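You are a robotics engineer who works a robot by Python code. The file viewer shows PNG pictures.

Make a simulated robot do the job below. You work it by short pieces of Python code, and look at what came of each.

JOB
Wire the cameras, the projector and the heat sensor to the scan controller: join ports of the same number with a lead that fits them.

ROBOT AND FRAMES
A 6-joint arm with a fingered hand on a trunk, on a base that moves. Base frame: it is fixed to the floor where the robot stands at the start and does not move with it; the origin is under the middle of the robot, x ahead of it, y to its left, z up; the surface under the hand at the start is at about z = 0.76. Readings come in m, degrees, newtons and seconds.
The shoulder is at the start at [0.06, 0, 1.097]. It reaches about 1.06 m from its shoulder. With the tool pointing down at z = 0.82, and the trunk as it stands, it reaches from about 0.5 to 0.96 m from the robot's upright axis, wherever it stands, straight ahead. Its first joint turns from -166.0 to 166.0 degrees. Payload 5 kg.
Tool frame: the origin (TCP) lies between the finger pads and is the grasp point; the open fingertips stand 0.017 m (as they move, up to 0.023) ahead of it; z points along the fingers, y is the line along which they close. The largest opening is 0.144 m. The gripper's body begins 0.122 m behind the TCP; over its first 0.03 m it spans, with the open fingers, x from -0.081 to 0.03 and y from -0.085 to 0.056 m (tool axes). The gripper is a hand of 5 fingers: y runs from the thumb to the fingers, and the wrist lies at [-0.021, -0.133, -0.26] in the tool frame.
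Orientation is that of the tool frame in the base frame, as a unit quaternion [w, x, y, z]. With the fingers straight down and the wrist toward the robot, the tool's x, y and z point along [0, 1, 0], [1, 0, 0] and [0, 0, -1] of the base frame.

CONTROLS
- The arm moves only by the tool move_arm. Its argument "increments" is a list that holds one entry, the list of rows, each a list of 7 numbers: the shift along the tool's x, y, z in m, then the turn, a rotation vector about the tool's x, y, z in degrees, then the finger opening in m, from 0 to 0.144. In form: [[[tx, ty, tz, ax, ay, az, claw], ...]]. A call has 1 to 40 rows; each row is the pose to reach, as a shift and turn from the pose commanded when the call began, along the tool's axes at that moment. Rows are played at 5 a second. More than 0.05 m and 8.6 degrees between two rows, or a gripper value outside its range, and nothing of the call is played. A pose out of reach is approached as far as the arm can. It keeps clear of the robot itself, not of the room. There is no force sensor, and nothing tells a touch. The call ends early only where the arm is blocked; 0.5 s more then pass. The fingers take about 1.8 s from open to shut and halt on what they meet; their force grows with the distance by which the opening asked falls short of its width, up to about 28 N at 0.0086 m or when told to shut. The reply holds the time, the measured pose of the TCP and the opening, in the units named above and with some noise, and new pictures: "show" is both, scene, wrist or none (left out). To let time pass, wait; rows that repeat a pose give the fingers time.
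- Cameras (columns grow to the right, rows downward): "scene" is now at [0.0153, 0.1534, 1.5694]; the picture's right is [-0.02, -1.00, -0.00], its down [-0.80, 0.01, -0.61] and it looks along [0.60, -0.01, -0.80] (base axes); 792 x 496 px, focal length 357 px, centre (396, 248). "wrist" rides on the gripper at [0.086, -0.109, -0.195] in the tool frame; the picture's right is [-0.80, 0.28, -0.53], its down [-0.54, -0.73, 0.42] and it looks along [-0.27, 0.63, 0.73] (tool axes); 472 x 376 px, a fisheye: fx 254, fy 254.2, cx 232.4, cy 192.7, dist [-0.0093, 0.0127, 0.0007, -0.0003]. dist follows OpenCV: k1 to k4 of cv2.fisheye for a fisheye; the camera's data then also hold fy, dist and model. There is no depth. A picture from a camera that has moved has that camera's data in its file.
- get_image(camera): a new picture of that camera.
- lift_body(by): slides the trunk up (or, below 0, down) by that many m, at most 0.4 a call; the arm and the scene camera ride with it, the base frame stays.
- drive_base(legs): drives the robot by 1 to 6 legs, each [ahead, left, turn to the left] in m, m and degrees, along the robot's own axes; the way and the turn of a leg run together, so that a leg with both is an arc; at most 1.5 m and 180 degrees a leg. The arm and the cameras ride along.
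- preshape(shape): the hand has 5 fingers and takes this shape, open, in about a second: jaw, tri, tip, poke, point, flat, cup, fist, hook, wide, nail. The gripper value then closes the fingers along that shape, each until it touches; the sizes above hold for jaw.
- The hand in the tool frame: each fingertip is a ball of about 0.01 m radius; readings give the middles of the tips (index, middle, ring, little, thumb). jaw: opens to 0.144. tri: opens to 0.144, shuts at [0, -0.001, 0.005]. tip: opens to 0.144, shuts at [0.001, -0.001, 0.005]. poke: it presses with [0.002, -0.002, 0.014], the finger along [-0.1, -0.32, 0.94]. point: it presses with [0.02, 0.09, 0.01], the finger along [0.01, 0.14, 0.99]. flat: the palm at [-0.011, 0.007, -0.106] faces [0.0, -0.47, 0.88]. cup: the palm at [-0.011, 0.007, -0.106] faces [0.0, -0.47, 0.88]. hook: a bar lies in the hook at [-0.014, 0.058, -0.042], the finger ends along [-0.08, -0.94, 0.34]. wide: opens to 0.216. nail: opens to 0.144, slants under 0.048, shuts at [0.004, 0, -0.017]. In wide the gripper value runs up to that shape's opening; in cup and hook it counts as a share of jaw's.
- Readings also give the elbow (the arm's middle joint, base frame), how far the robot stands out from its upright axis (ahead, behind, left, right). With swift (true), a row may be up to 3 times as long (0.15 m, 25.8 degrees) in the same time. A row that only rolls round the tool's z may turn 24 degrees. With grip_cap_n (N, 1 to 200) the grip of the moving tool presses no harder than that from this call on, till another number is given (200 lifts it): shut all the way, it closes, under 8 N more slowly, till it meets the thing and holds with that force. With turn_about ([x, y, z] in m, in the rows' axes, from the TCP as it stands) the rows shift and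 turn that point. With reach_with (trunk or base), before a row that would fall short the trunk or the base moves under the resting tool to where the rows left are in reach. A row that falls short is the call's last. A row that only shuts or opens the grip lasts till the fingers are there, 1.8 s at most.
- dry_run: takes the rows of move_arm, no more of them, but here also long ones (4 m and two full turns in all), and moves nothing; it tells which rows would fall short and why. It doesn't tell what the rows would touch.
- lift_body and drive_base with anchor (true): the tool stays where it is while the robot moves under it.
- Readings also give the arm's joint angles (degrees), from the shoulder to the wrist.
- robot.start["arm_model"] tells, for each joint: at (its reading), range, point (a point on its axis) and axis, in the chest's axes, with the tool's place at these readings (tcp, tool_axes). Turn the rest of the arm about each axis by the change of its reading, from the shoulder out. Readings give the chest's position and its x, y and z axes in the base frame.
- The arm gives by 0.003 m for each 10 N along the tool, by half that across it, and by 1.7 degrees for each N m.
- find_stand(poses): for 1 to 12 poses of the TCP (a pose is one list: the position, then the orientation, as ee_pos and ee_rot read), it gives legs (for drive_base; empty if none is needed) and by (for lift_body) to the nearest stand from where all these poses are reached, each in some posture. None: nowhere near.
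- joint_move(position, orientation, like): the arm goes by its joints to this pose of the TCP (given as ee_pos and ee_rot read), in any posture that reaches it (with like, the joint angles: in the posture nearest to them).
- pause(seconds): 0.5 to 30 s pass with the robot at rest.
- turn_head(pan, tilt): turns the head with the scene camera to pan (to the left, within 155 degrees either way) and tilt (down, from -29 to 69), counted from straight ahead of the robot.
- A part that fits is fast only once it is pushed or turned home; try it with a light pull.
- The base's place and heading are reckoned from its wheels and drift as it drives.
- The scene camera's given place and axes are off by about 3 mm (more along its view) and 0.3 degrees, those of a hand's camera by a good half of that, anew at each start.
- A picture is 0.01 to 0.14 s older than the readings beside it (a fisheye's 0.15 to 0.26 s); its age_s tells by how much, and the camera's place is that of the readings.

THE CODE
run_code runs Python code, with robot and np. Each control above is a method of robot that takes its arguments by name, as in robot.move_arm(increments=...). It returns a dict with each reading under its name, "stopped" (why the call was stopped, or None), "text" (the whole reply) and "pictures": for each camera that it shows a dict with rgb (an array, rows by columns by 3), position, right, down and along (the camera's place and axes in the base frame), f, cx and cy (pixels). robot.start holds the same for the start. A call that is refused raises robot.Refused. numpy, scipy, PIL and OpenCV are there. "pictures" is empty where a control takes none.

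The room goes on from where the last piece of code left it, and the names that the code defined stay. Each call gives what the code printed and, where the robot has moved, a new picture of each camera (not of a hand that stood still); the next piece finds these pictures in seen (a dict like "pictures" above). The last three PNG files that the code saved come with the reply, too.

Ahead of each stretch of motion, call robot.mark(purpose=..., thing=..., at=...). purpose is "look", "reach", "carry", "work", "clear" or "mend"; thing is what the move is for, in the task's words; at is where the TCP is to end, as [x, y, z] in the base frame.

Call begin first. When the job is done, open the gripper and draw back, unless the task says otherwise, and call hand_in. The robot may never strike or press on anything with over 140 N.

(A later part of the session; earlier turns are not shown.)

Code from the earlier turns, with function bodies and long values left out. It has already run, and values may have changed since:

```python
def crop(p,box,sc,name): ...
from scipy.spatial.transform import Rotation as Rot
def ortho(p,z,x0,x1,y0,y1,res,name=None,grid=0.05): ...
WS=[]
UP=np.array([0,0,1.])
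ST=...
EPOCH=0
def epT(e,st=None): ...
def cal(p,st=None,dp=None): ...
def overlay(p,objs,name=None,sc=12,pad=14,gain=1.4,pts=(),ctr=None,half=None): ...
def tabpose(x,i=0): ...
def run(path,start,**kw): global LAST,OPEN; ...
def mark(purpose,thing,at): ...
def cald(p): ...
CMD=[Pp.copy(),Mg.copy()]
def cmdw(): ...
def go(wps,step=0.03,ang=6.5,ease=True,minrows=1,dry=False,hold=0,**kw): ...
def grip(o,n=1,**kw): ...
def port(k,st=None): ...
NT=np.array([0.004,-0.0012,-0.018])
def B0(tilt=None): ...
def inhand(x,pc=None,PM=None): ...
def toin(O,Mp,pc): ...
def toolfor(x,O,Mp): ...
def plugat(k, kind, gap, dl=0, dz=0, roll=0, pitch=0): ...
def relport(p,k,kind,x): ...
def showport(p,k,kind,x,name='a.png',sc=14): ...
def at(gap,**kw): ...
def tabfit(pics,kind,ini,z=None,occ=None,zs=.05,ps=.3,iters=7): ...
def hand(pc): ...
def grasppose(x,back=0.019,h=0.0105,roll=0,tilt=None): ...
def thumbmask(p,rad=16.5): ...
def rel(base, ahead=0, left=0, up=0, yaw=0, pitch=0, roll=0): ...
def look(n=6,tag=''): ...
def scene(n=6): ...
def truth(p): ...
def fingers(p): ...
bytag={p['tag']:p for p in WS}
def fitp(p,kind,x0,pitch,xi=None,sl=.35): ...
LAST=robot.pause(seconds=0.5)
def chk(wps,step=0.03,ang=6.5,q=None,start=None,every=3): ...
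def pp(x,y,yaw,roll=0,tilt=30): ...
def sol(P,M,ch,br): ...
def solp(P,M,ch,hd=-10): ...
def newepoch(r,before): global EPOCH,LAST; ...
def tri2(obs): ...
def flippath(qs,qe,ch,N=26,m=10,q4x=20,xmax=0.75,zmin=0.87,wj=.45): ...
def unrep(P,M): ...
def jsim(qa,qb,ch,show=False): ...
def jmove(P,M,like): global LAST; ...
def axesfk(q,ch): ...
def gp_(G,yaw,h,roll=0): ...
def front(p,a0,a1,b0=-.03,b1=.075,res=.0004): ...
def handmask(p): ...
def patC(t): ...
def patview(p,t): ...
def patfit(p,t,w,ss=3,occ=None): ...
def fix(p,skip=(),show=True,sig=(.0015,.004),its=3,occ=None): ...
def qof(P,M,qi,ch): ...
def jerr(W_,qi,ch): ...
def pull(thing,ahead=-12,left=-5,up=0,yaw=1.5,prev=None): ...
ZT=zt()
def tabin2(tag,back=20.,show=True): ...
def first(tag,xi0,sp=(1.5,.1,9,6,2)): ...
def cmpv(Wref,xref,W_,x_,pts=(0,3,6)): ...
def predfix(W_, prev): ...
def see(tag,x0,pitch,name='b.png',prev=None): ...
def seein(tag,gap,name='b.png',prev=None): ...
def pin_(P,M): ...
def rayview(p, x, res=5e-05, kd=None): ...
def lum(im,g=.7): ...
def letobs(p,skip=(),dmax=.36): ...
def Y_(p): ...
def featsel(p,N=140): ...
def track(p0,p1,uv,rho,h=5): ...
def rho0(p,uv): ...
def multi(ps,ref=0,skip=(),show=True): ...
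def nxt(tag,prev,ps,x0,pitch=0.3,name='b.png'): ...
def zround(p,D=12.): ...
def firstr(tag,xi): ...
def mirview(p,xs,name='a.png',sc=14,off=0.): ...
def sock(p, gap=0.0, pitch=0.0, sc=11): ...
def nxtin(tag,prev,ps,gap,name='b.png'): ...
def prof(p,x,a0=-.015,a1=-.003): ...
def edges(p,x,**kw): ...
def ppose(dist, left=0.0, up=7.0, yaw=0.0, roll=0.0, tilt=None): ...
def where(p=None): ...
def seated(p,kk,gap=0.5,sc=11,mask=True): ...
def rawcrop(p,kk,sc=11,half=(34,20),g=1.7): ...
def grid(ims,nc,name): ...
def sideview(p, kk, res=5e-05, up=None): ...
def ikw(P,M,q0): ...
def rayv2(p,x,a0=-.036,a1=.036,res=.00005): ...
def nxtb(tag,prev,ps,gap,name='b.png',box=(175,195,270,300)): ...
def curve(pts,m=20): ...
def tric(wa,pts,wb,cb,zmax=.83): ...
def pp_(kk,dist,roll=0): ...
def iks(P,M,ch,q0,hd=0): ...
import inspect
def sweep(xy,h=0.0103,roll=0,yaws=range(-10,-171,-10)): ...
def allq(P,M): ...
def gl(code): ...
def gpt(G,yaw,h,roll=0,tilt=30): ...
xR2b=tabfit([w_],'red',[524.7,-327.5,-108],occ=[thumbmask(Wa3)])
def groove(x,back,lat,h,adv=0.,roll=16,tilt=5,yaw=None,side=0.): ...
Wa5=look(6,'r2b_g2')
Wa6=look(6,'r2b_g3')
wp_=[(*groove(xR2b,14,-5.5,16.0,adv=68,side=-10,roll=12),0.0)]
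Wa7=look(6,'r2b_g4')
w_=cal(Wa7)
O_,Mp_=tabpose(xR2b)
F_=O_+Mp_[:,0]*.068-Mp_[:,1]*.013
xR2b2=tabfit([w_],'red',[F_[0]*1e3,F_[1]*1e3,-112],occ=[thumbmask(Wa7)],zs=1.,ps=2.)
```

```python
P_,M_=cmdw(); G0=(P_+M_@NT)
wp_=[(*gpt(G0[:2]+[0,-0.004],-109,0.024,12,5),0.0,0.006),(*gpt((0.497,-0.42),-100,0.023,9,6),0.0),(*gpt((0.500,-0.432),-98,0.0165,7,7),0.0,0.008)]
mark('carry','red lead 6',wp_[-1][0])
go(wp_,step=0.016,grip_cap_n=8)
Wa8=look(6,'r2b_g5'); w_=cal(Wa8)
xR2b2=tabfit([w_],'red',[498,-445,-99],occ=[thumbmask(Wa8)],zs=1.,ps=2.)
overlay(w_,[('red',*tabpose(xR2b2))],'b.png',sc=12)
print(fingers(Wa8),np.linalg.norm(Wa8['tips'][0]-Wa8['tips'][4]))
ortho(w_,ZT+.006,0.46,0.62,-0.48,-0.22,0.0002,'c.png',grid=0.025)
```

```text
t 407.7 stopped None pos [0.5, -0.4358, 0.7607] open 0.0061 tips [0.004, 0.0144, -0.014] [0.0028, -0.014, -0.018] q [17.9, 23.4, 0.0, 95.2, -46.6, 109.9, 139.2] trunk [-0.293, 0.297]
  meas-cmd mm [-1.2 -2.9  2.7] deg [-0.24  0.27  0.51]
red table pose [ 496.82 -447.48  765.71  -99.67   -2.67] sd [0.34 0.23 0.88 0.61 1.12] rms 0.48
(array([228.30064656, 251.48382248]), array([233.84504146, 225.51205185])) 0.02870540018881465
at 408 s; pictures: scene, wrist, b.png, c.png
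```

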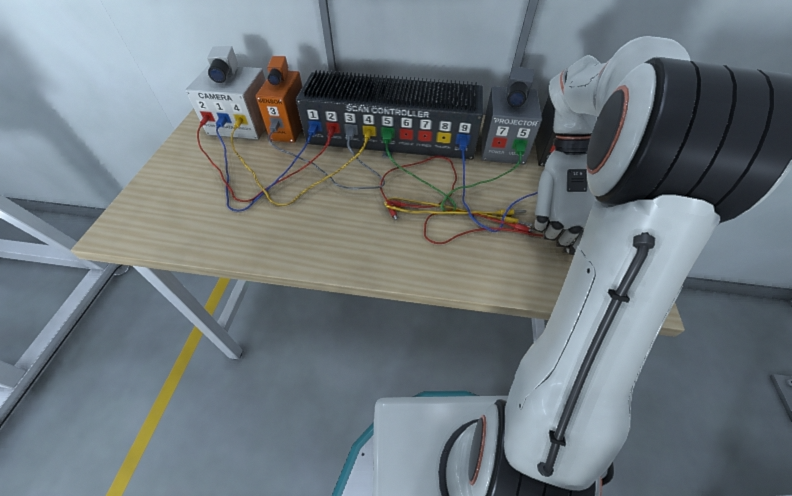

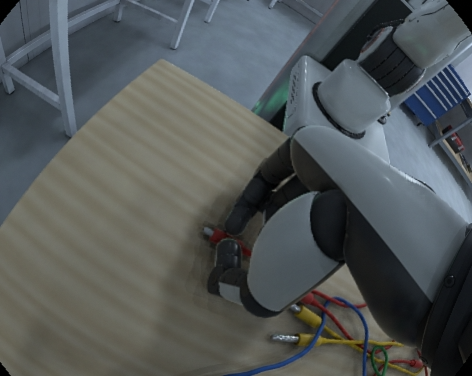

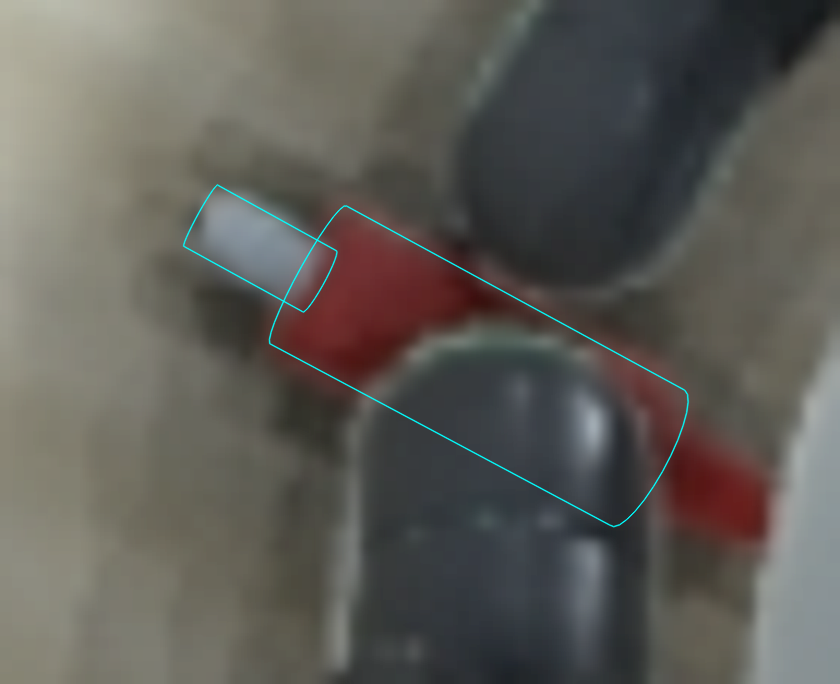

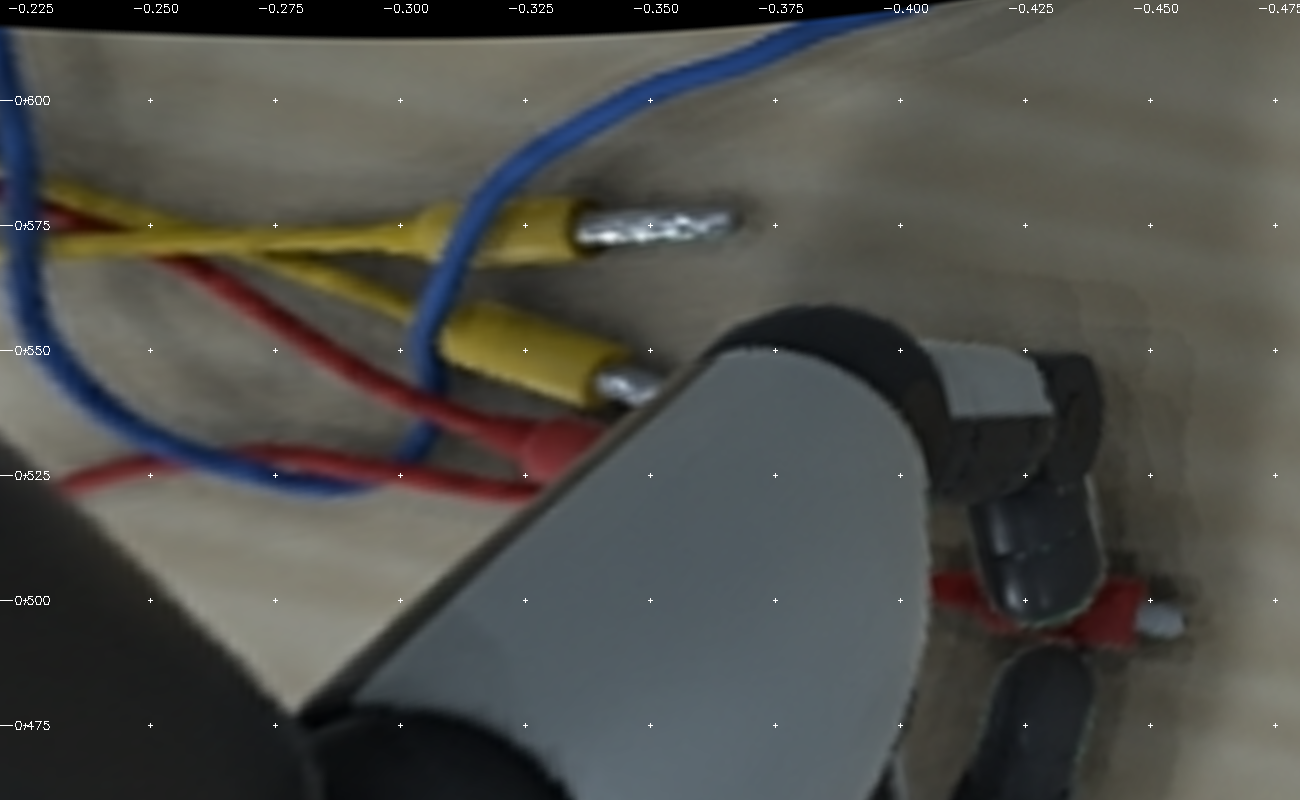

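```python
k='d6'; kind='red'; n=port(k)[1]; lft=np.cross(UP,n)
xg_=xR2b2.copy(); xg_[4]=0; xg_[0]+=1.0; xg_[1]+=1.0
Pg,Mg=grasppose(xg_,0.0205,0.0098,3)
mark('reach','red lead 6',Pg)
P_,M_=cmdw()
go([(P_-[0,0,.002],M_,0.017),(Pg,Mg,0.018)],step=0.01,grip_cap_n=200)
Wb3=look(6,'r2b_down'); w_=cal(Wb3)
xg2_=tabfit([w_],'red',[xg_[0],xg_[1],xg_[3]],occ=[thumbmask(Wb3)])
print('in hand',toin(*tabpose(xg2_),w_).round(2),fingers(Wb3))
overlay(w_,[('red',*tabpose(xg2_))],'b.png',sc=12)
```

```text
t 409.8 stopped None pos [0.5001, -0.4348, 0.7564] open 0.0181 tips [0.0035, 0.0199, -0.0156] [0.0027, -0.0197, -0.0175] q [8.4, 29.4, 0.0, 94.3, -61.8, 115.6, 159.4] trunk [-0.293, 0.297]
  meas-cmd mm [ 0.2 -0.6  4.4] deg [-0.03  0.21  0.25]
red table pose [ 496.08 -445.55  765.83  -98.53   -0.08] sd [0.12 0.14 0.05 0.37 0.3 ] rms 0.39
in hand [20.24 -2.25 -8.65  0.95 -0.2  -2.87] (array([226.1495967 , 257.04880136]), array([235.31762936, 223.25573848]))
at 410 s; pictures: scene, wrist, b.png
```

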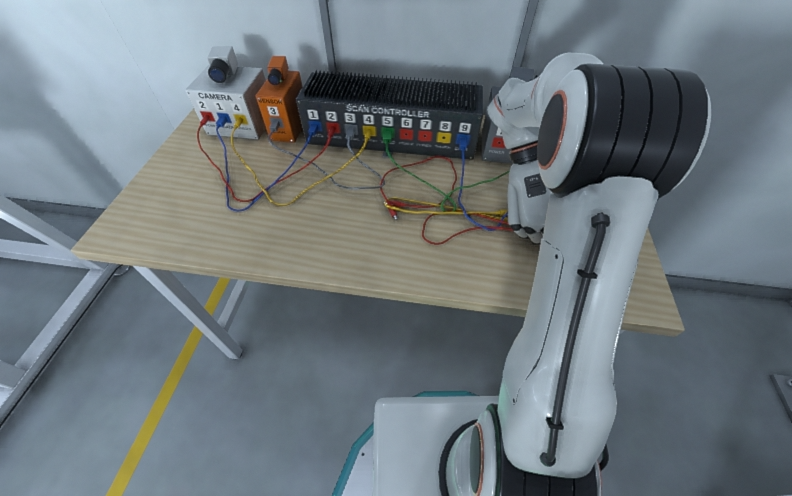

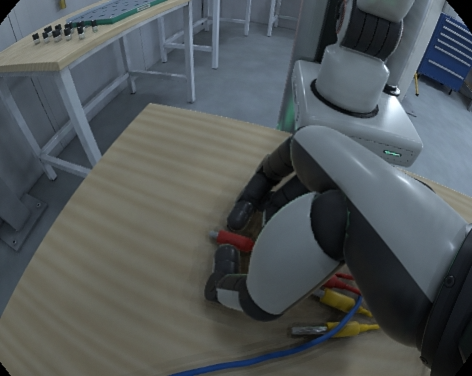

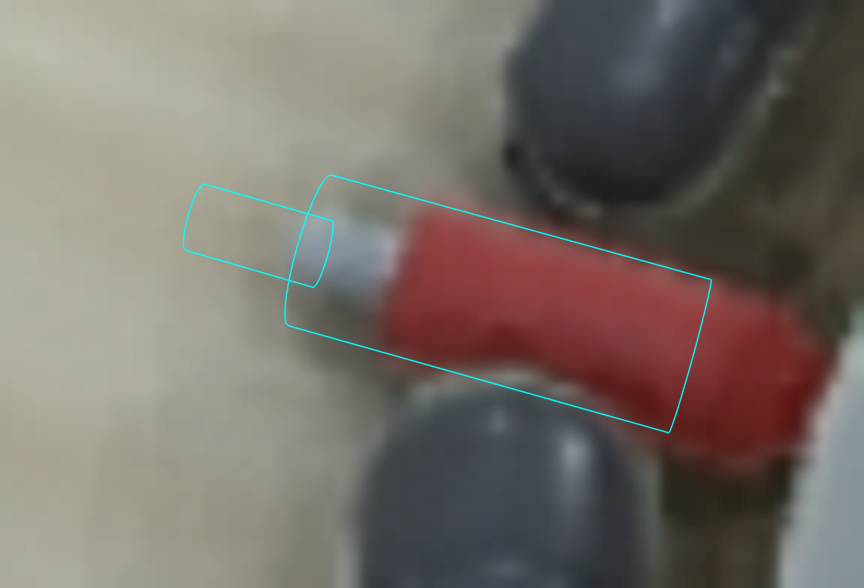

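```python
xg2_=tabfit([w_],'red',[497.3,-437.3,-98.5],occ=[thumbmask(Wb3)])
print('in hand',toin(*tabpose(xg2_),w_).round(2),fingers(Wb3))
overlay(w_,[('red',*tabpose(xg2_))],'b.png',sc=12)
for p_ in WS[-12:]:
    print(p_['tag'],p_['ep'],'ee-cmd',((p_['ee'][0]-p_['cmd'][0])*1e3).round(1),'hand-cmd',((hand(cal(p_))[0]-(epT(p_['ep'])[0]@p_['cmd'][0]+epT(p_['ep'])[1]))*1e3).round(1))
print(LAST['text'])
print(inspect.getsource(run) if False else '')
```

```text
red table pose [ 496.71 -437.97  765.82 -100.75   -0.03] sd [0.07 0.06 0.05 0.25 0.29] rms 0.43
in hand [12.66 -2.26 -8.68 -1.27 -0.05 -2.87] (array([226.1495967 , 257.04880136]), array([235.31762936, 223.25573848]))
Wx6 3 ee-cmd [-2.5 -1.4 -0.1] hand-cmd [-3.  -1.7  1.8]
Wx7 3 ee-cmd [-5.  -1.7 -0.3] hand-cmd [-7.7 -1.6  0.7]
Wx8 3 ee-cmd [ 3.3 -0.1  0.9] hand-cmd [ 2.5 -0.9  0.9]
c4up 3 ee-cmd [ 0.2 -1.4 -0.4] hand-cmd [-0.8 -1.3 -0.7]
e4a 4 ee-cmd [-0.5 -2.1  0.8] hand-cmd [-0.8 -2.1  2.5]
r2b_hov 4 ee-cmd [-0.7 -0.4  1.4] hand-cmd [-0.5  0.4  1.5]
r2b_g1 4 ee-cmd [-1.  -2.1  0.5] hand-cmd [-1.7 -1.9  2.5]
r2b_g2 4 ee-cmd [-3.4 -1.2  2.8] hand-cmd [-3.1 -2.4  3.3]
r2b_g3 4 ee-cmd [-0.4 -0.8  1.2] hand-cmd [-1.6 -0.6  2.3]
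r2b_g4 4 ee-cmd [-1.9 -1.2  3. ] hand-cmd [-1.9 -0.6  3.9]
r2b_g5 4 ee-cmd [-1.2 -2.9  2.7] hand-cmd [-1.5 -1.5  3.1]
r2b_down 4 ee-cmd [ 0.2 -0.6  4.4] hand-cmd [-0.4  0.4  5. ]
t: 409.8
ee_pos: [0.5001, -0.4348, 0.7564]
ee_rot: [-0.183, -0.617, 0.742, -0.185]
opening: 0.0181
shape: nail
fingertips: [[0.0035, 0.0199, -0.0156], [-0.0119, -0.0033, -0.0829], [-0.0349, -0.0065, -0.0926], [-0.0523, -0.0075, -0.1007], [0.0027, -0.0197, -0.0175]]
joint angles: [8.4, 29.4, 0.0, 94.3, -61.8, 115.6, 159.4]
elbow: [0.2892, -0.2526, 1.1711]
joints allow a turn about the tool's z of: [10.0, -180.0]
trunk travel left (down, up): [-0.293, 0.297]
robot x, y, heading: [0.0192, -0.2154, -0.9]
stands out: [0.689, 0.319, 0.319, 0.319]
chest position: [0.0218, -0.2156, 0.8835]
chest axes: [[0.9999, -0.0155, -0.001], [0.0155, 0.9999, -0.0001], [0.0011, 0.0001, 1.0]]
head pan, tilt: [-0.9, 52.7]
at 410 s; pictures: b.png
```

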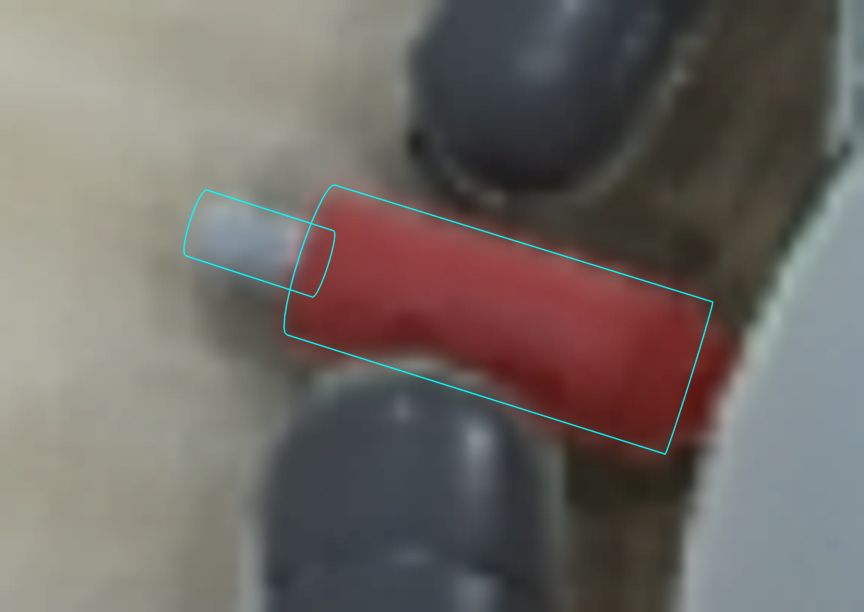

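```python
CMD[0]=CMD[0]+np.array([-0.0013,-0.0009,0.0021])
P_,M_=cmdw(); a_=tabpose(xg2_)[1][:,0]; c_=P_+M_@NT
Pg,Mg=gp_((c_-a_*0.0078)[:2]+np.array([-0.0005,0]),-100,0.0105,3)
mark('reach','red lead 6',Pg)
go([(Pg,Mg,0.018)],step=0.005,grip_cap_n=200)
grip(0.0,grip_cap_n=13)
Wb4=look(6,'r2b_shut'); w_=cal(Wb4); O_,Mp_=inhand([20.5,0,-6,0,0,0],w_)
xg3_=tabfit([w_],'red',[O_[0]*1e3,O_[1]*1e3,-100],occ=[thumbmask(Wb4)],iters=9)
xi=toin(*tabpose(xg3_),w_); print('in hand',xi.round(2),fingers(Wb4),zround(Wb4))
overlay(w_,[('red',*tabpose(xg3_))],'b.png',sc=12)
```

```text
t 410.4 stopped None pos [0.4999, -0.4291, 0.7556] open 0.0172 tips [0.0039, 0.0192, -0.0146] [0.0027, -0.0197, -0.0175] q [7.8, 29.5, 0.0, 94.3, -61.7, 115.9, 159.6] trunk [-0.293, 0.297]
  meas-cmd mm [ 0.3 -1.7  2.9] deg [-0.03  0.21  0.57]
t 411.7 stopped None pos [0.4993, -0.4266, 0.7549] open 0.0076 tips [0.0051, 0.0124, -0.0162] [0.0023, -0.0146, -0.0182] q [7.7, 29.4, 0.0, 94.6, -61.3, 115.6, 160.1] trunk [-0.293, 0.297]
  meas-cmd mm [-0.3  0.8  2.2] deg [-0.01  0.15  0.35]
red table pose [ 498.2  -438.1   765.82  -98.08    0.04] sd [0.06 0.05 0.05 0.26 0.29] rms 0.48
in hand [18.32  0.45 -6.1   1.52 -0.13 -2.95] (array([228.27786543, 251.7194144 ]), array([233.72069501, 225.99753274])) -8.413679337840252
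at 412 s; pictures: scene, wrist, b.png
```

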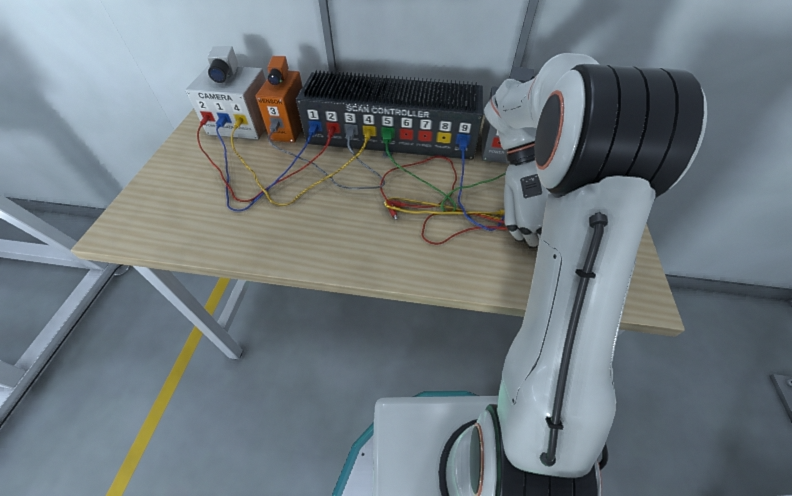

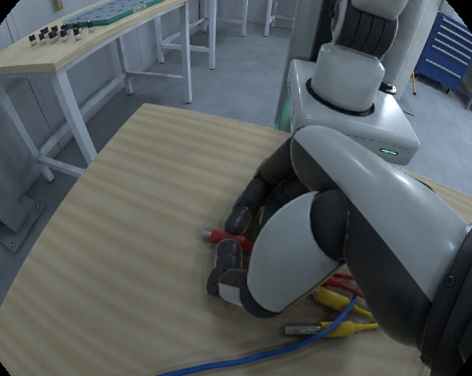

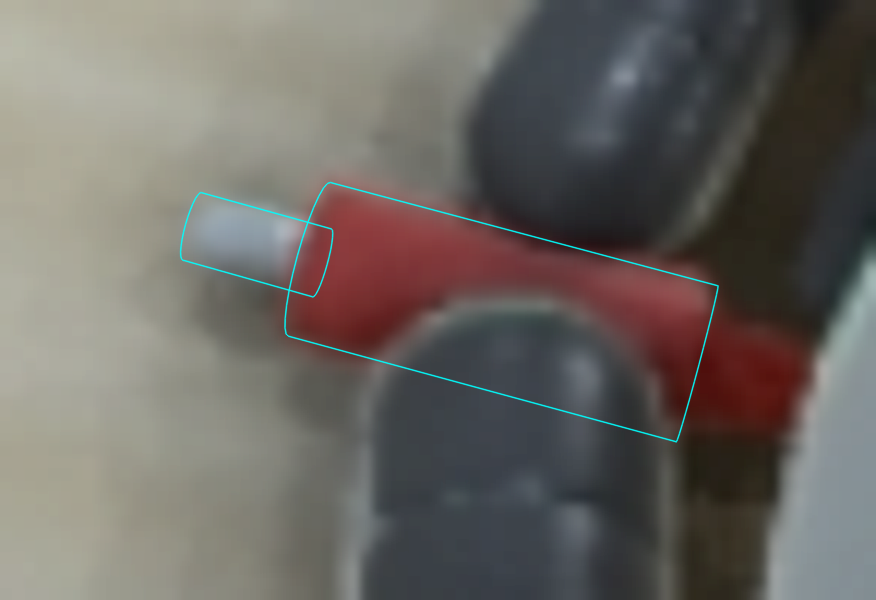

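```python
for tg in ('Wo3','Wo7','Wq3','Wq6'):
    p_=bytag[tg]; print(tg,end=' '); x_=fitp(p_,'red',np.array([20,0.3,-8.3,0,0,-3]),0.5,sl=3)
for tg,kk in (('Wo7','d2'),('Wq6','c2'),('Wo6','d2'),('Wq5','c2')):
    p_=bytag[tg]; P_,M_=hand(cald(p_)); C_,n_=port(kk); print(tg,'pinch to plate %.1f'%((C_-P_-M_@NT)@n_*1e3))
for tg in ('Wo3','Wo4','Wo5','Wo6','Wo7','Wo8','Wq3','Wq4','Wq5','Wq6','Wq7'):
    p_=bytag[tg]; k='d2' if tg[1]=='o' else 'c2'; print(tg,end=' '); where(p_); Re_,te_=epT(p_['ep']); P_,M_=Re_@p_['cmd'][0]+te_,Re_@p_['cmd'][1]; C_,n_=port(k); l_=np.cross(UP,n_); F_=np.stack([n_,l_,UP],1); print('    cmd',((P_+M_@NT-C_)@F_*1e3).round(1),(Rot.from_matrix(F_.T@M_@B0()).as_euler('ZYX',degrees=True)*[1,-1,1]).round(1))
k='d6'
```

```text
Wo3 in hand [20.49  0.5  -8.3   2.13  0.5  -2.98] rms 0.64 du -4.42
Wo7 in hand [18.01 -0.07 -8.29  5.18  0.5  -3.01] rms 0.62 du -3.54
Wq3 in hand [23.02  1.27 -8.3  -5.25  0.5  -2.97] rms 0.47 du -5.60
Wq6 in hand [19.64  0.21 -8.3  -2.75  0.5  -2.99] rms 0.52 du -3.51
Wo7 pinch to plate 15.6
Wq6 pinch to plate 18.2
Wo6 pinch to plate 17.5
Wq5 pinch to plate 19.7
Wo3 pinch [-32.02   0.92   8.5 ] ypr [ -2.27   0.11 -14.13]
    cmd [-30.3  -0.8   7.9] [ -2.3   0.4 -14. ]
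Wo4 pinch [-27.52   1.31   7.64] ypr [ -2.21   0.4  -14.13]
    cmd [-25.1  -0.4   7.8] [ -2.3   0.4 -14. ]
Wo5 pinch [-24.67   0.94   7.79] ypr [ -2.25   0.37 -14.  ]
    cmd [-21.1  -0.1   8.5] [ -2.3   0.4 -14. ]
Wo6 pinch [-17.46   0.9    7.85] ypr [ -3.06   0.16 -14.17]
    cmd [-12.1   0.7   8.8] [ -2.9   0.4 -14. ]
Wo7 pinch [-15.61   0.92   7.88] ypr [ -3.49   0.07 -14.11]
    cmd [-9.6  2.3  9.1] [ -3.5   0.4 -14. ]
Wo8 pinch [-18.34   1.28   8.51] ypr [ -2.38   0.17 -14.21]
    cmd [-19.6   0.3   9.1] [ -2.3   0.4 -14. ]
Wq3 pinch [-32.1    1.82   8.79] ypr [  4.27  -2.04 -12.47]
    cmd [-32.3   1.9   9.8] [  4.7  -1.9 -12.3]
Wq4 pinch [-28.43   0.62  10.21] ypr [  4.26  -1.9  -12.2 ]
    cmd [-27.3   1.6  10.4] [  4.7  -1.9 -12.3]
Wq5 pinch [-19.69   1.77   9.29] ypr [  2.99  -1.8  -12.42]
    cmd [-16.3   4.2   9.6] [  3.3  -1.9 -12.3]
Wq6 pinch [-18.2    2.28   9.15] ypr [  2.15  -1.81 -12.06]
    cmd [-12.8   4.8   9.6] [  2.7  -1.9 -12.3]
Wq7 pinch [-26.06   2.7    9.74] ypr [  4.    -1.45 -12.09]
    cmd [-22.3   1.8   9.6] [  3.9  -1.9 -12.3]
at 412 s; pictures: none, as the robot has not moved
```

```python
k='d6'; kind='red'; n=port(k)[1]; lft=np.cross(UP,n); RL=-14
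xi=np.array([18.3,0.3,-8.3,1.5,0.6,-3.0])
Pp_,Mp_=toolfor(xi,*plugat(k,kind,0.014,roll=RL-3+0))
Pp_,Mp_=toolfor(xi,*plugat(k,kind,0.014,roll=RL+xi[5]))
P_,M_=cmdw()
wp_=[(P_+[0,-0.003,0.012],M_,0.0,0.008),(*gp_((0.481,-0.55),-92,0.04,0),0.0),(*gp_((0.575,-0.505),-50,0.088,-6),0.0),(Pp_-n*0.02+UP*0.024,Mp_,0.0),(Pp_,Mp_,0.0,0.012)]
q_=chk(wp_,step=0.028)
print(Rot.from_matrix(Mp_@B0()).as_euler('ZYX',degrees=True))
```

```text
0 [ 0.5   -0.425  0.756] [  8.  30.   0.  94. -61. 116. 160.] 
3 [ 0.493 -0.47   0.772] [ 12.  28.   0.  94. -66. 116. 154.] 
6 [ 0.48  -0.555  0.782] [ 19.  28.   0.  93. -71. 111. 146.] 
9 [ 0.507 -0.543  0.805] [ 15.  23.   0.  99. -75. 104. 140.] 
12 [ 0.561 -0.519  0.828] [ 10.  20.   0. 100. -79.  97. 133.] 
15 [ 0.609 -0.491  0.832] [  6.  18.   0. 105. -83.  86. 131.] 
18 [ 0.655 -0.463  0.834] [  3.  16.   0. 109. -88.  74. 130.] 
21 [ 0.684 -0.459  0.822] [  4.  17.   0. 109. -91.  66. 131.] 
23 [ 0.69  -0.462  0.81 ] [  4.  19.   0. 108. -91.  65. 133.] 
rows 24 max joint step 5.3
[-11.47619826   0.21912644 -14.01091543]
at 412 s; pictures: none, as the robot has not moved
```

```python
mark('carry','red lead 6',Pp_)
go(wp_,step=0.028,hold=1,grip_cap_n=13)
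Wc3,x_=firstr('d6_14',xi)
S=scene(6); crop(S,(360,120,640,270),4.5,'a.png')
```

```text
t 416.9 stopped None pos [0.69, -0.4654, 0.8098] open 0.0046 tips [0.0056, 0.0118, -0.0164] [0.0029, -0.0151, -0.0185] q [3.7, 19.1, 0.0, 108.4, -91.6, 65.9, 133.0] trunk [-0.293, 0.297]
  meas-cmd mm [ 0.5  0.1 -0.2] deg [-0.18  0.18 -0.06]
fix d6_14 8 dp [-2.7   1.95 -3.6 ] [ 0.17  0.4  -0.04] pinch sd [0.06 0.12 0.13] px rms 0.04 [('Pd6', [-0.7, 1.4], np.float64(0.35))]
true-cmd (ahead,left,up) [0.57 4.01 0.94] rot [-0.36  0.28 -0.18]
tips (ahead,left,up) [[2.19, -13.0, -0.59], [-1.2, 13.9, -0.12]] z from opening -8.50 tip-line yaw 7.2
in hand [18.91  1.27 -7.3   0.01  0.3  -3.01] rms 0.55 du -4.83
in hand [19.15  0.65 -8.3   0.29  0.3  -3.01] rms 0.54 du -4.83
tip: ahead -12.62 left 3.59 up 0.73  ypr [ -1.43  -0.27 -17.39]
at 417 s; pictures: scene, wrist, b.png, a.png
```

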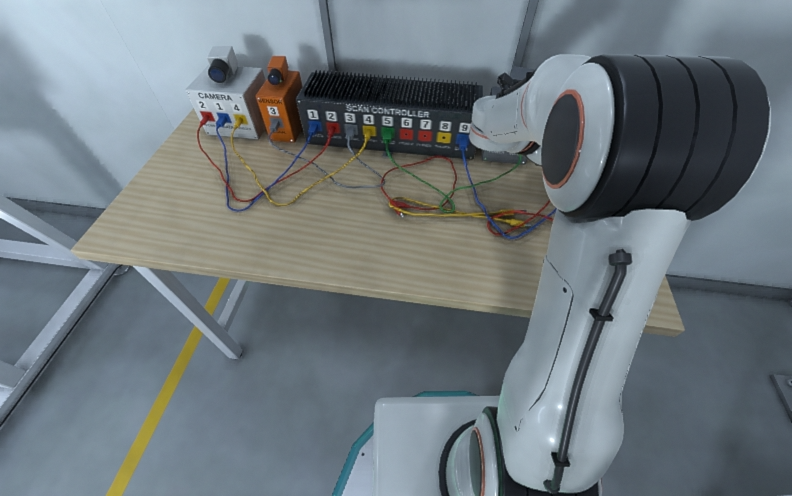

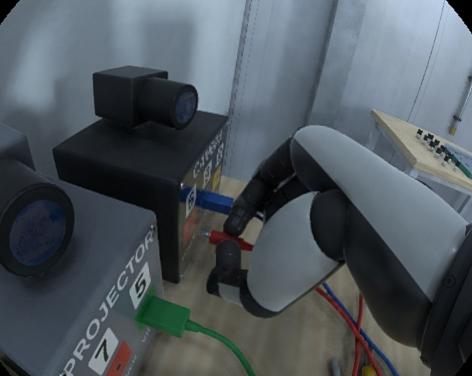

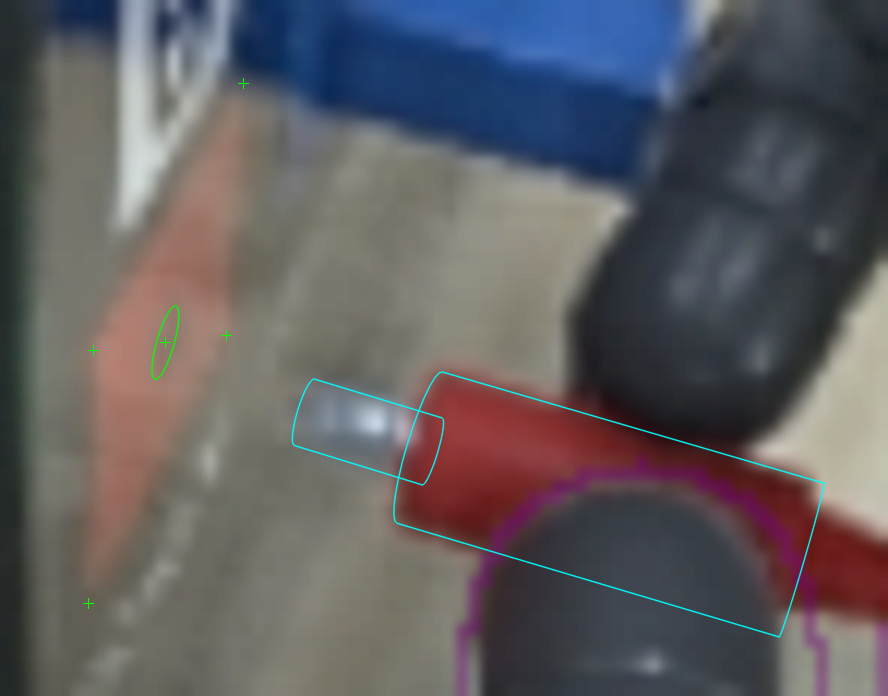

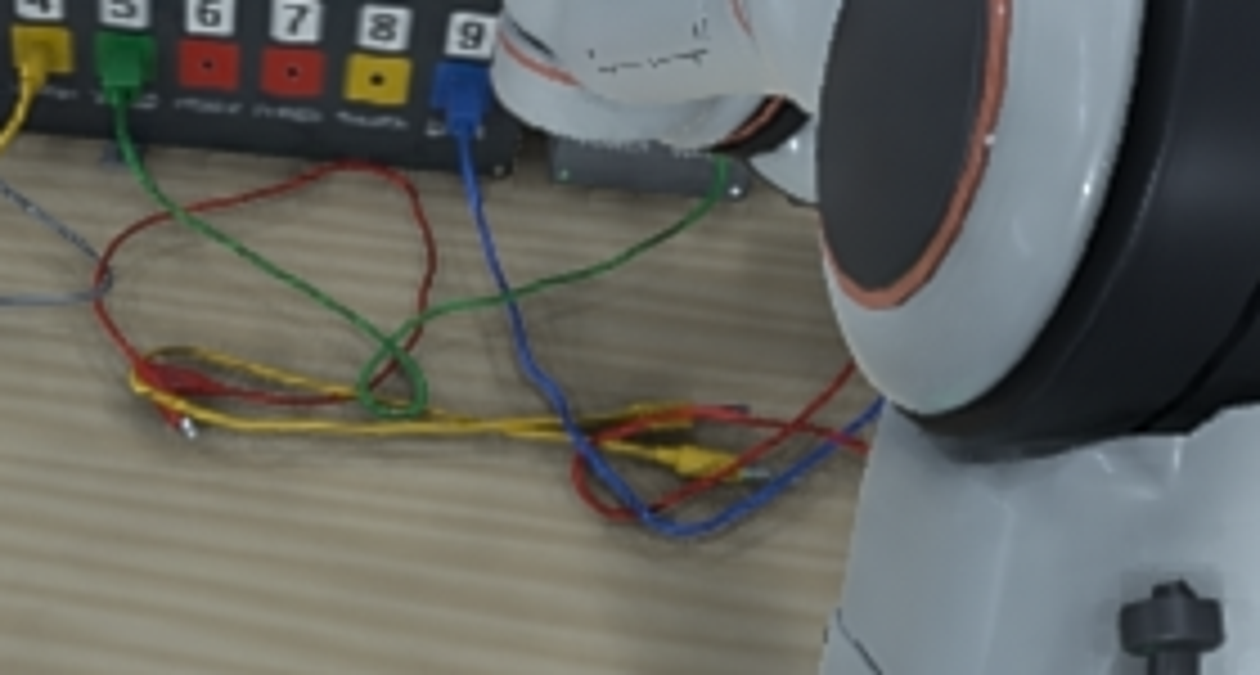

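```python
Ptrue=hand(cald(Wc3)); dd=(Ptrue[0]+Ptrue[1]@NT)-(cmdw()[0]+cmdw()[1]@NT)
ST['ep'][EPOCH][:2]+=dd[:2]*0.9; Wc3['dp']=np.zeros(6); fix(Wc3); truth(Wc3)
PT=0.6
x_=fitp(Wc3,kind,np.array([19.1,0.6,-8.4,0.3,PT,-3]),PT,sl=3); O,Mp=relport(Wc3,k,kind,x_); REF=(O,Mp,cmdw())
T_=at(0.002,roll=-17); mark('carry','red lead 6',T_[0])
go([(*T_,0.0)],step=0.004,hold=1,grip_cap_n=13)
Wc4=look(6,'d6_2'); predfix(Wc4,Wc3); multi([Wc3,Wc4],ref=1)
x_=fitp(Wc4,kind,x_,PT,sl=3); O,Mp=relport(Wc4,k,kind,x_); showport(Wc4,k,kind,x_,'b.png',sc=12); where(Wc4); where()
```

```text
fix d6_14 7 dp [-1.16  0.   -1.23] [0.12 0.37 0.02] pinch sd [0.06 0.11 0.12] px rms 0.01 []
true-cmd (ahead,left,up) [-0.09  0.84  1.15] rot [-0.3   0.23 -0.21]
in hand [19.18  0.59 -8.4   0.48  0.6  -3.01] rms 0.54 du -4.83
tip: ahead -12.74 left 4.07 up 1.00  ypr [ -1.2    0.03 -17.32]
t 418.3 stopped None pos [0.7002, -0.4707, 0.8087] open 0.0047 tips [0.0056, 0.0118, -0.0164] [0.0029, -0.0151, -0.0185] q [4.7, 19.8, 0.0, 107.5, -91.4, 63.3, 133.2] trunk [-0.293, 0.297]
  meas-cmd mm [ 0.9  1.1 -0.3] deg [ 0.09 -0.1   0.13]
used [91] med|e| 0.22 letter med 0.37 [7, 6]
d6_14 sd [0.07 0.12 0.14] true-cmd (ahead,left,up) [-0.12  0.75  1.09] rot [-0.26  0.12 -0.12]
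d6_2 sd [0.07 0.12 0.14] true-cmd (ahead,left,up) [ 0.09  1.06 -0.96] rot [-0.1  -0.2  -0.02]
in hand [19.12  0.58 -8.4   0.34  0.6  -3.  ] rms 0.52 du -4.78
tip: ahead -1.79 left 0.28 up -1.90  ypr [  0.05   0.45 -16.79]
pinch [-30.19   1.69   6.18] ypr [ -0.42  -0.05 -13.79]
pinch [-30.29   0.63   7.15] ypr [ -0.4   -0.25 -13.69]
at 418 s; pictures: scene, wrist, b.png
```

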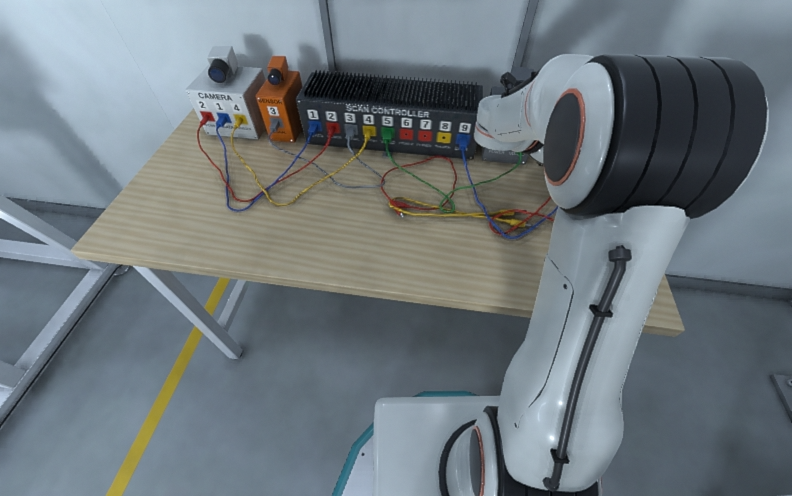

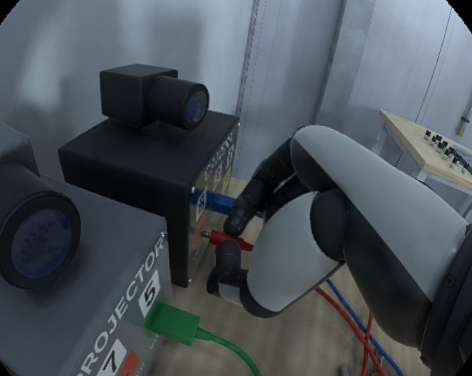

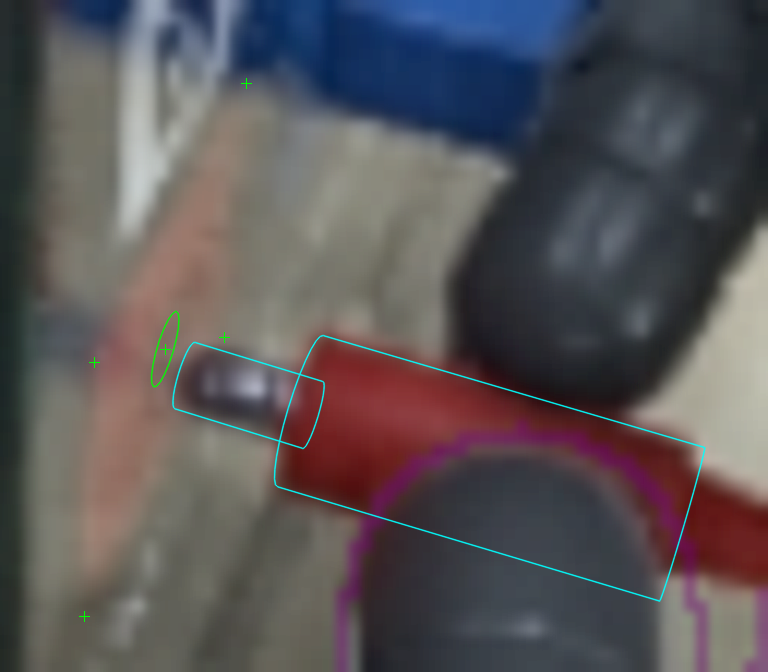

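```python
T_=rel(cmdw(),ahead=0.8,left=-0.25,up=1.8)
go([(*T_,0.0)],step=0.004,hold=1,grip_cap_n=13)
Wc5,x_,REF=nxt('d6_1',Wc4,[Wc3,Wc4],x_,PT); where(Wc5); where()
```

```text
t 418.7 stopped None pos [0.7006, -0.4715, 0.8102] open 0.0047 tips [0.0056, 0.0118, -0.0164] [0.0029, -0.0151, -0.0185] q [4.8, 19.8, 0.0, 107.2, -91.2, 63.3, 132.8] trunk [-0.293, 0.297]
  meas-cmd mm [ 0.5  0.7 -0.6] deg [ 0.09 -0.1   0.13]
true-cmd (ahead,left,up) [-0.2   0.98 -1.04] rot [-0.07 -0.19  0.  ]
in hand [19.14  0.57 -8.41  0.39  0.6  -3.  ] rms 0.56 du -4.86
tip: ahead -1.26 left -0.03 up -0.18  ypr [  0.13   0.43 -16.76]
pinch [-29.68   1.36   7.9 ] ypr [ -0.4   -0.06 -13.75]
pinch [-29.49   0.38   8.95] ypr [ -0.4   -0.25 -13.69]
at 419 s; pictures: scene, wrist, b.png, a.png
```

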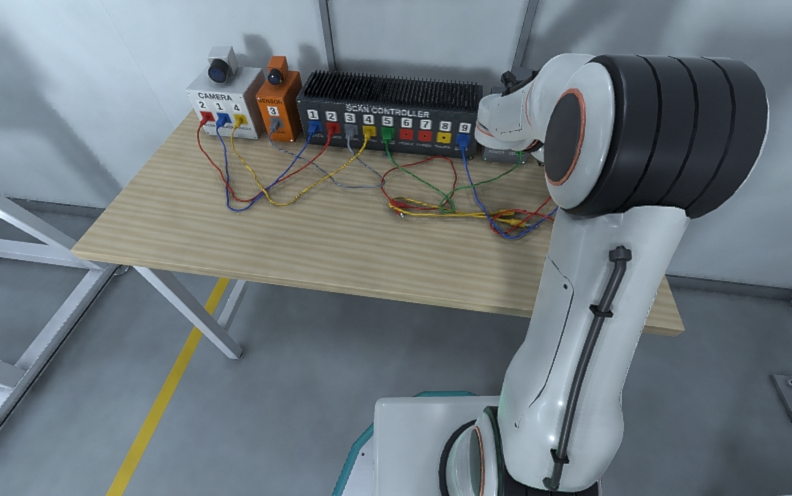

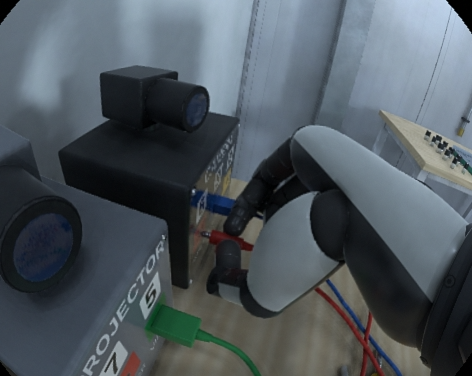

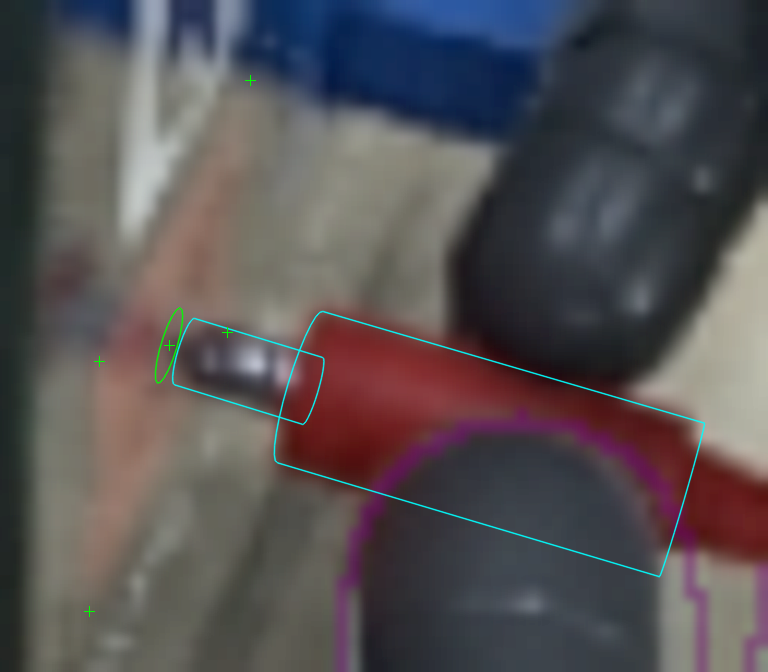

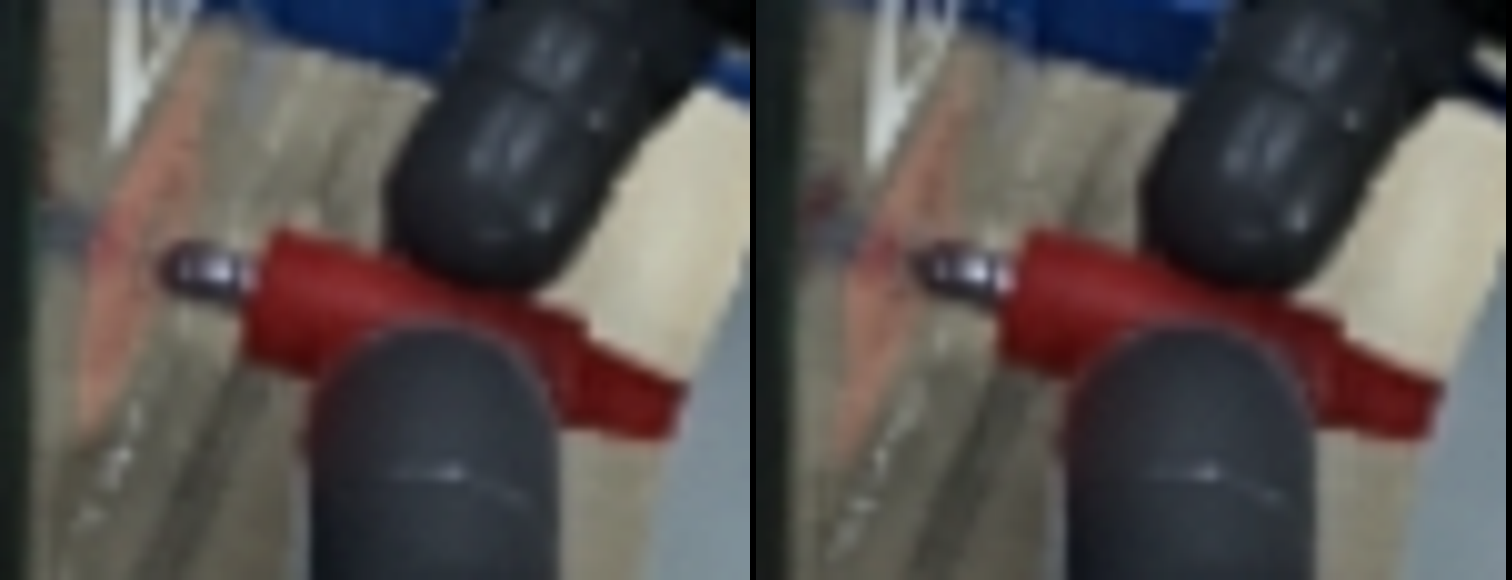

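```python
T_=rel(cmdw(),ahead=7.0,left=0.3,up=0.2); mark('work','red lead 6',T_[0])
go([(*T_,0.0)],step=0.0025,grip_cap_n=17)
Wc6,x_,REF=nxt('d6_in',Wc5,[Wc3,Wc4,Wc5],x_,PT); where(Wc6); where()
```

```text
t 420.2 stopped None pos [0.7049, -0.4725, 0.8102] open 0.004 tips [0.0068, 0.0122, -0.0152] [0.0029, -0.0139, -0.018] q [4.9, 20.5, 0.0, 106.1, -91.0, 63.4, 132.4] trunk [-0.293, 0.297]
  meas-cmd mm [-2.1  0.7 -0.8] deg [-0.03 -0.31  0.13]
true-cmd (ahead,left,up) [-1.62 -0.45  0.08] rot [-0.02 -0.29 -0.13]
in hand [18.43 -0.02 -8.41  5.    0.6  -3.01] rms 0.43 du -4.33
tip: ahead 3.53 left 0.37 up 0.79  ypr [  4.47  -0.56 -16.67]
pinch [-24.1    0.23   9.23] ypr [ -0.53   0.04 -13.71]
pinch [-22.49   0.68   9.15] ypr [ -0.4   -0.25 -13.69]
at 420 s; pictures: scene, wrist, b.png, a.png
```

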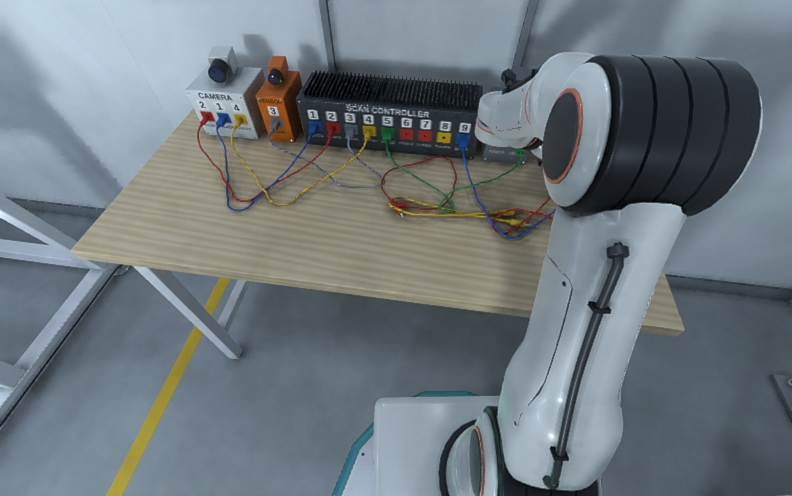

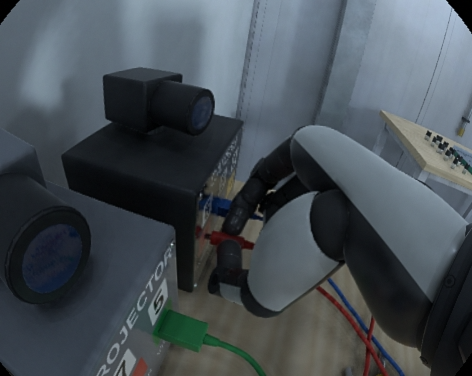

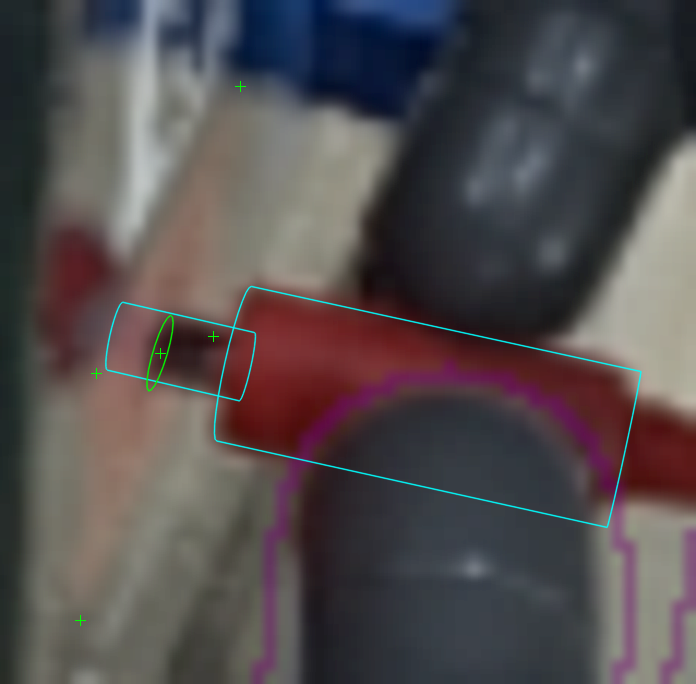

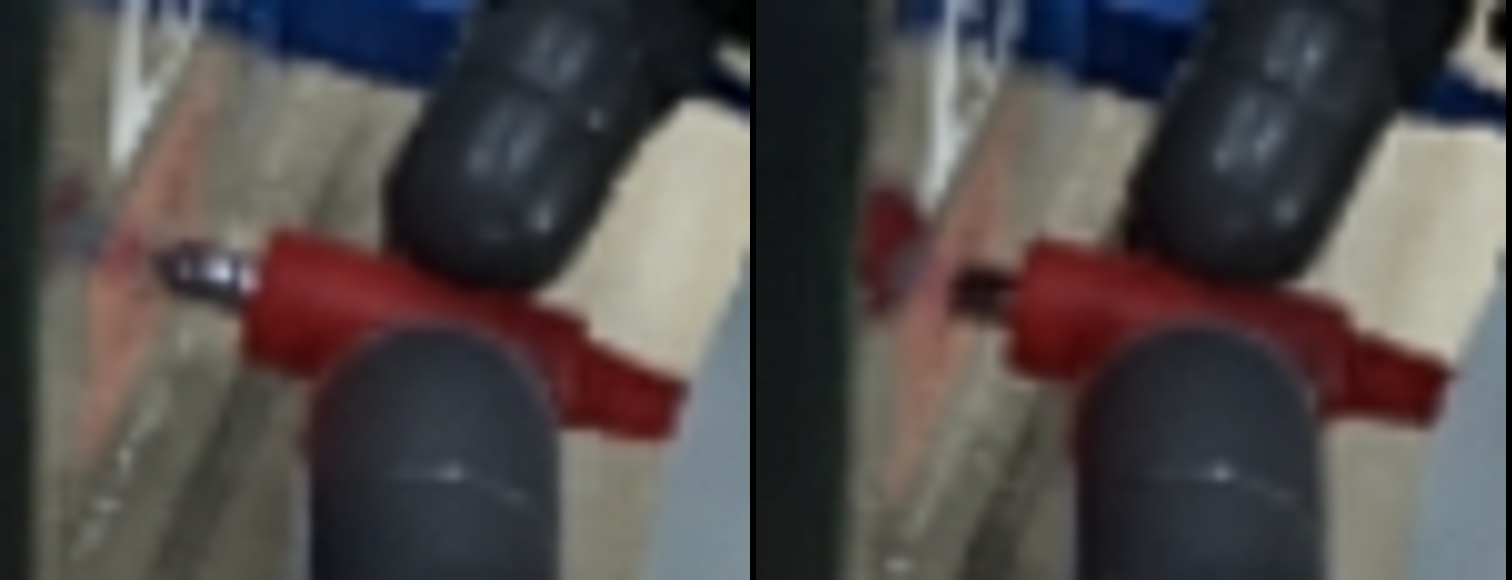

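```python
T1=rel(cmdw(),ahead=1.5,left=1.3,up=-0.8); T_=rel(cmdw(),ahead=8.5,left=2.4,up=-0.9); mark('work','red lead 6',T_[0])
go([(*T1,0.0),(*T_,0.0)],step=0.0025,grip_cap_n=19)
Wc7,xs_=nxtb('d6_in2',Wc6,[Wc4,Wc5,Wc6],0.5); where()
```

```text
t 421.9 stopped None pos [0.712, -0.4714, 0.8103] open 0.004 tips [0.005, 0.0116, -0.0159] [0.002, -0.0132, -0.018] q [4.7, 21.7, 0.0, 104.5, -90.7, 63.9, 131.8] trunk [-0.293, 0.297]
  meas-cmd mm [-3.8  0.9  0.2] deg [ 0.01 -0.11 -0.01]
true-cmd (ahead,left,up) [-3.17 -1.21 -0.12] rot [ 0.12 -0.21 -0.26]
pinch [-17.16   1.87   8.13] ypr [ -0.66  -0.04 -13.56]
socket: gap,left,up,ypr [-0.41  0.15 -0.12  0.85 -0.01 -0.01] | in hand [17.6  0.  -8.5  1.5  0.4 13.5] du -3.0
pinch [-13.99   3.08   8.25] ypr [ -0.4   -0.25 -13.69]
at 422 s; pictures: scene, wrist, b.png
```

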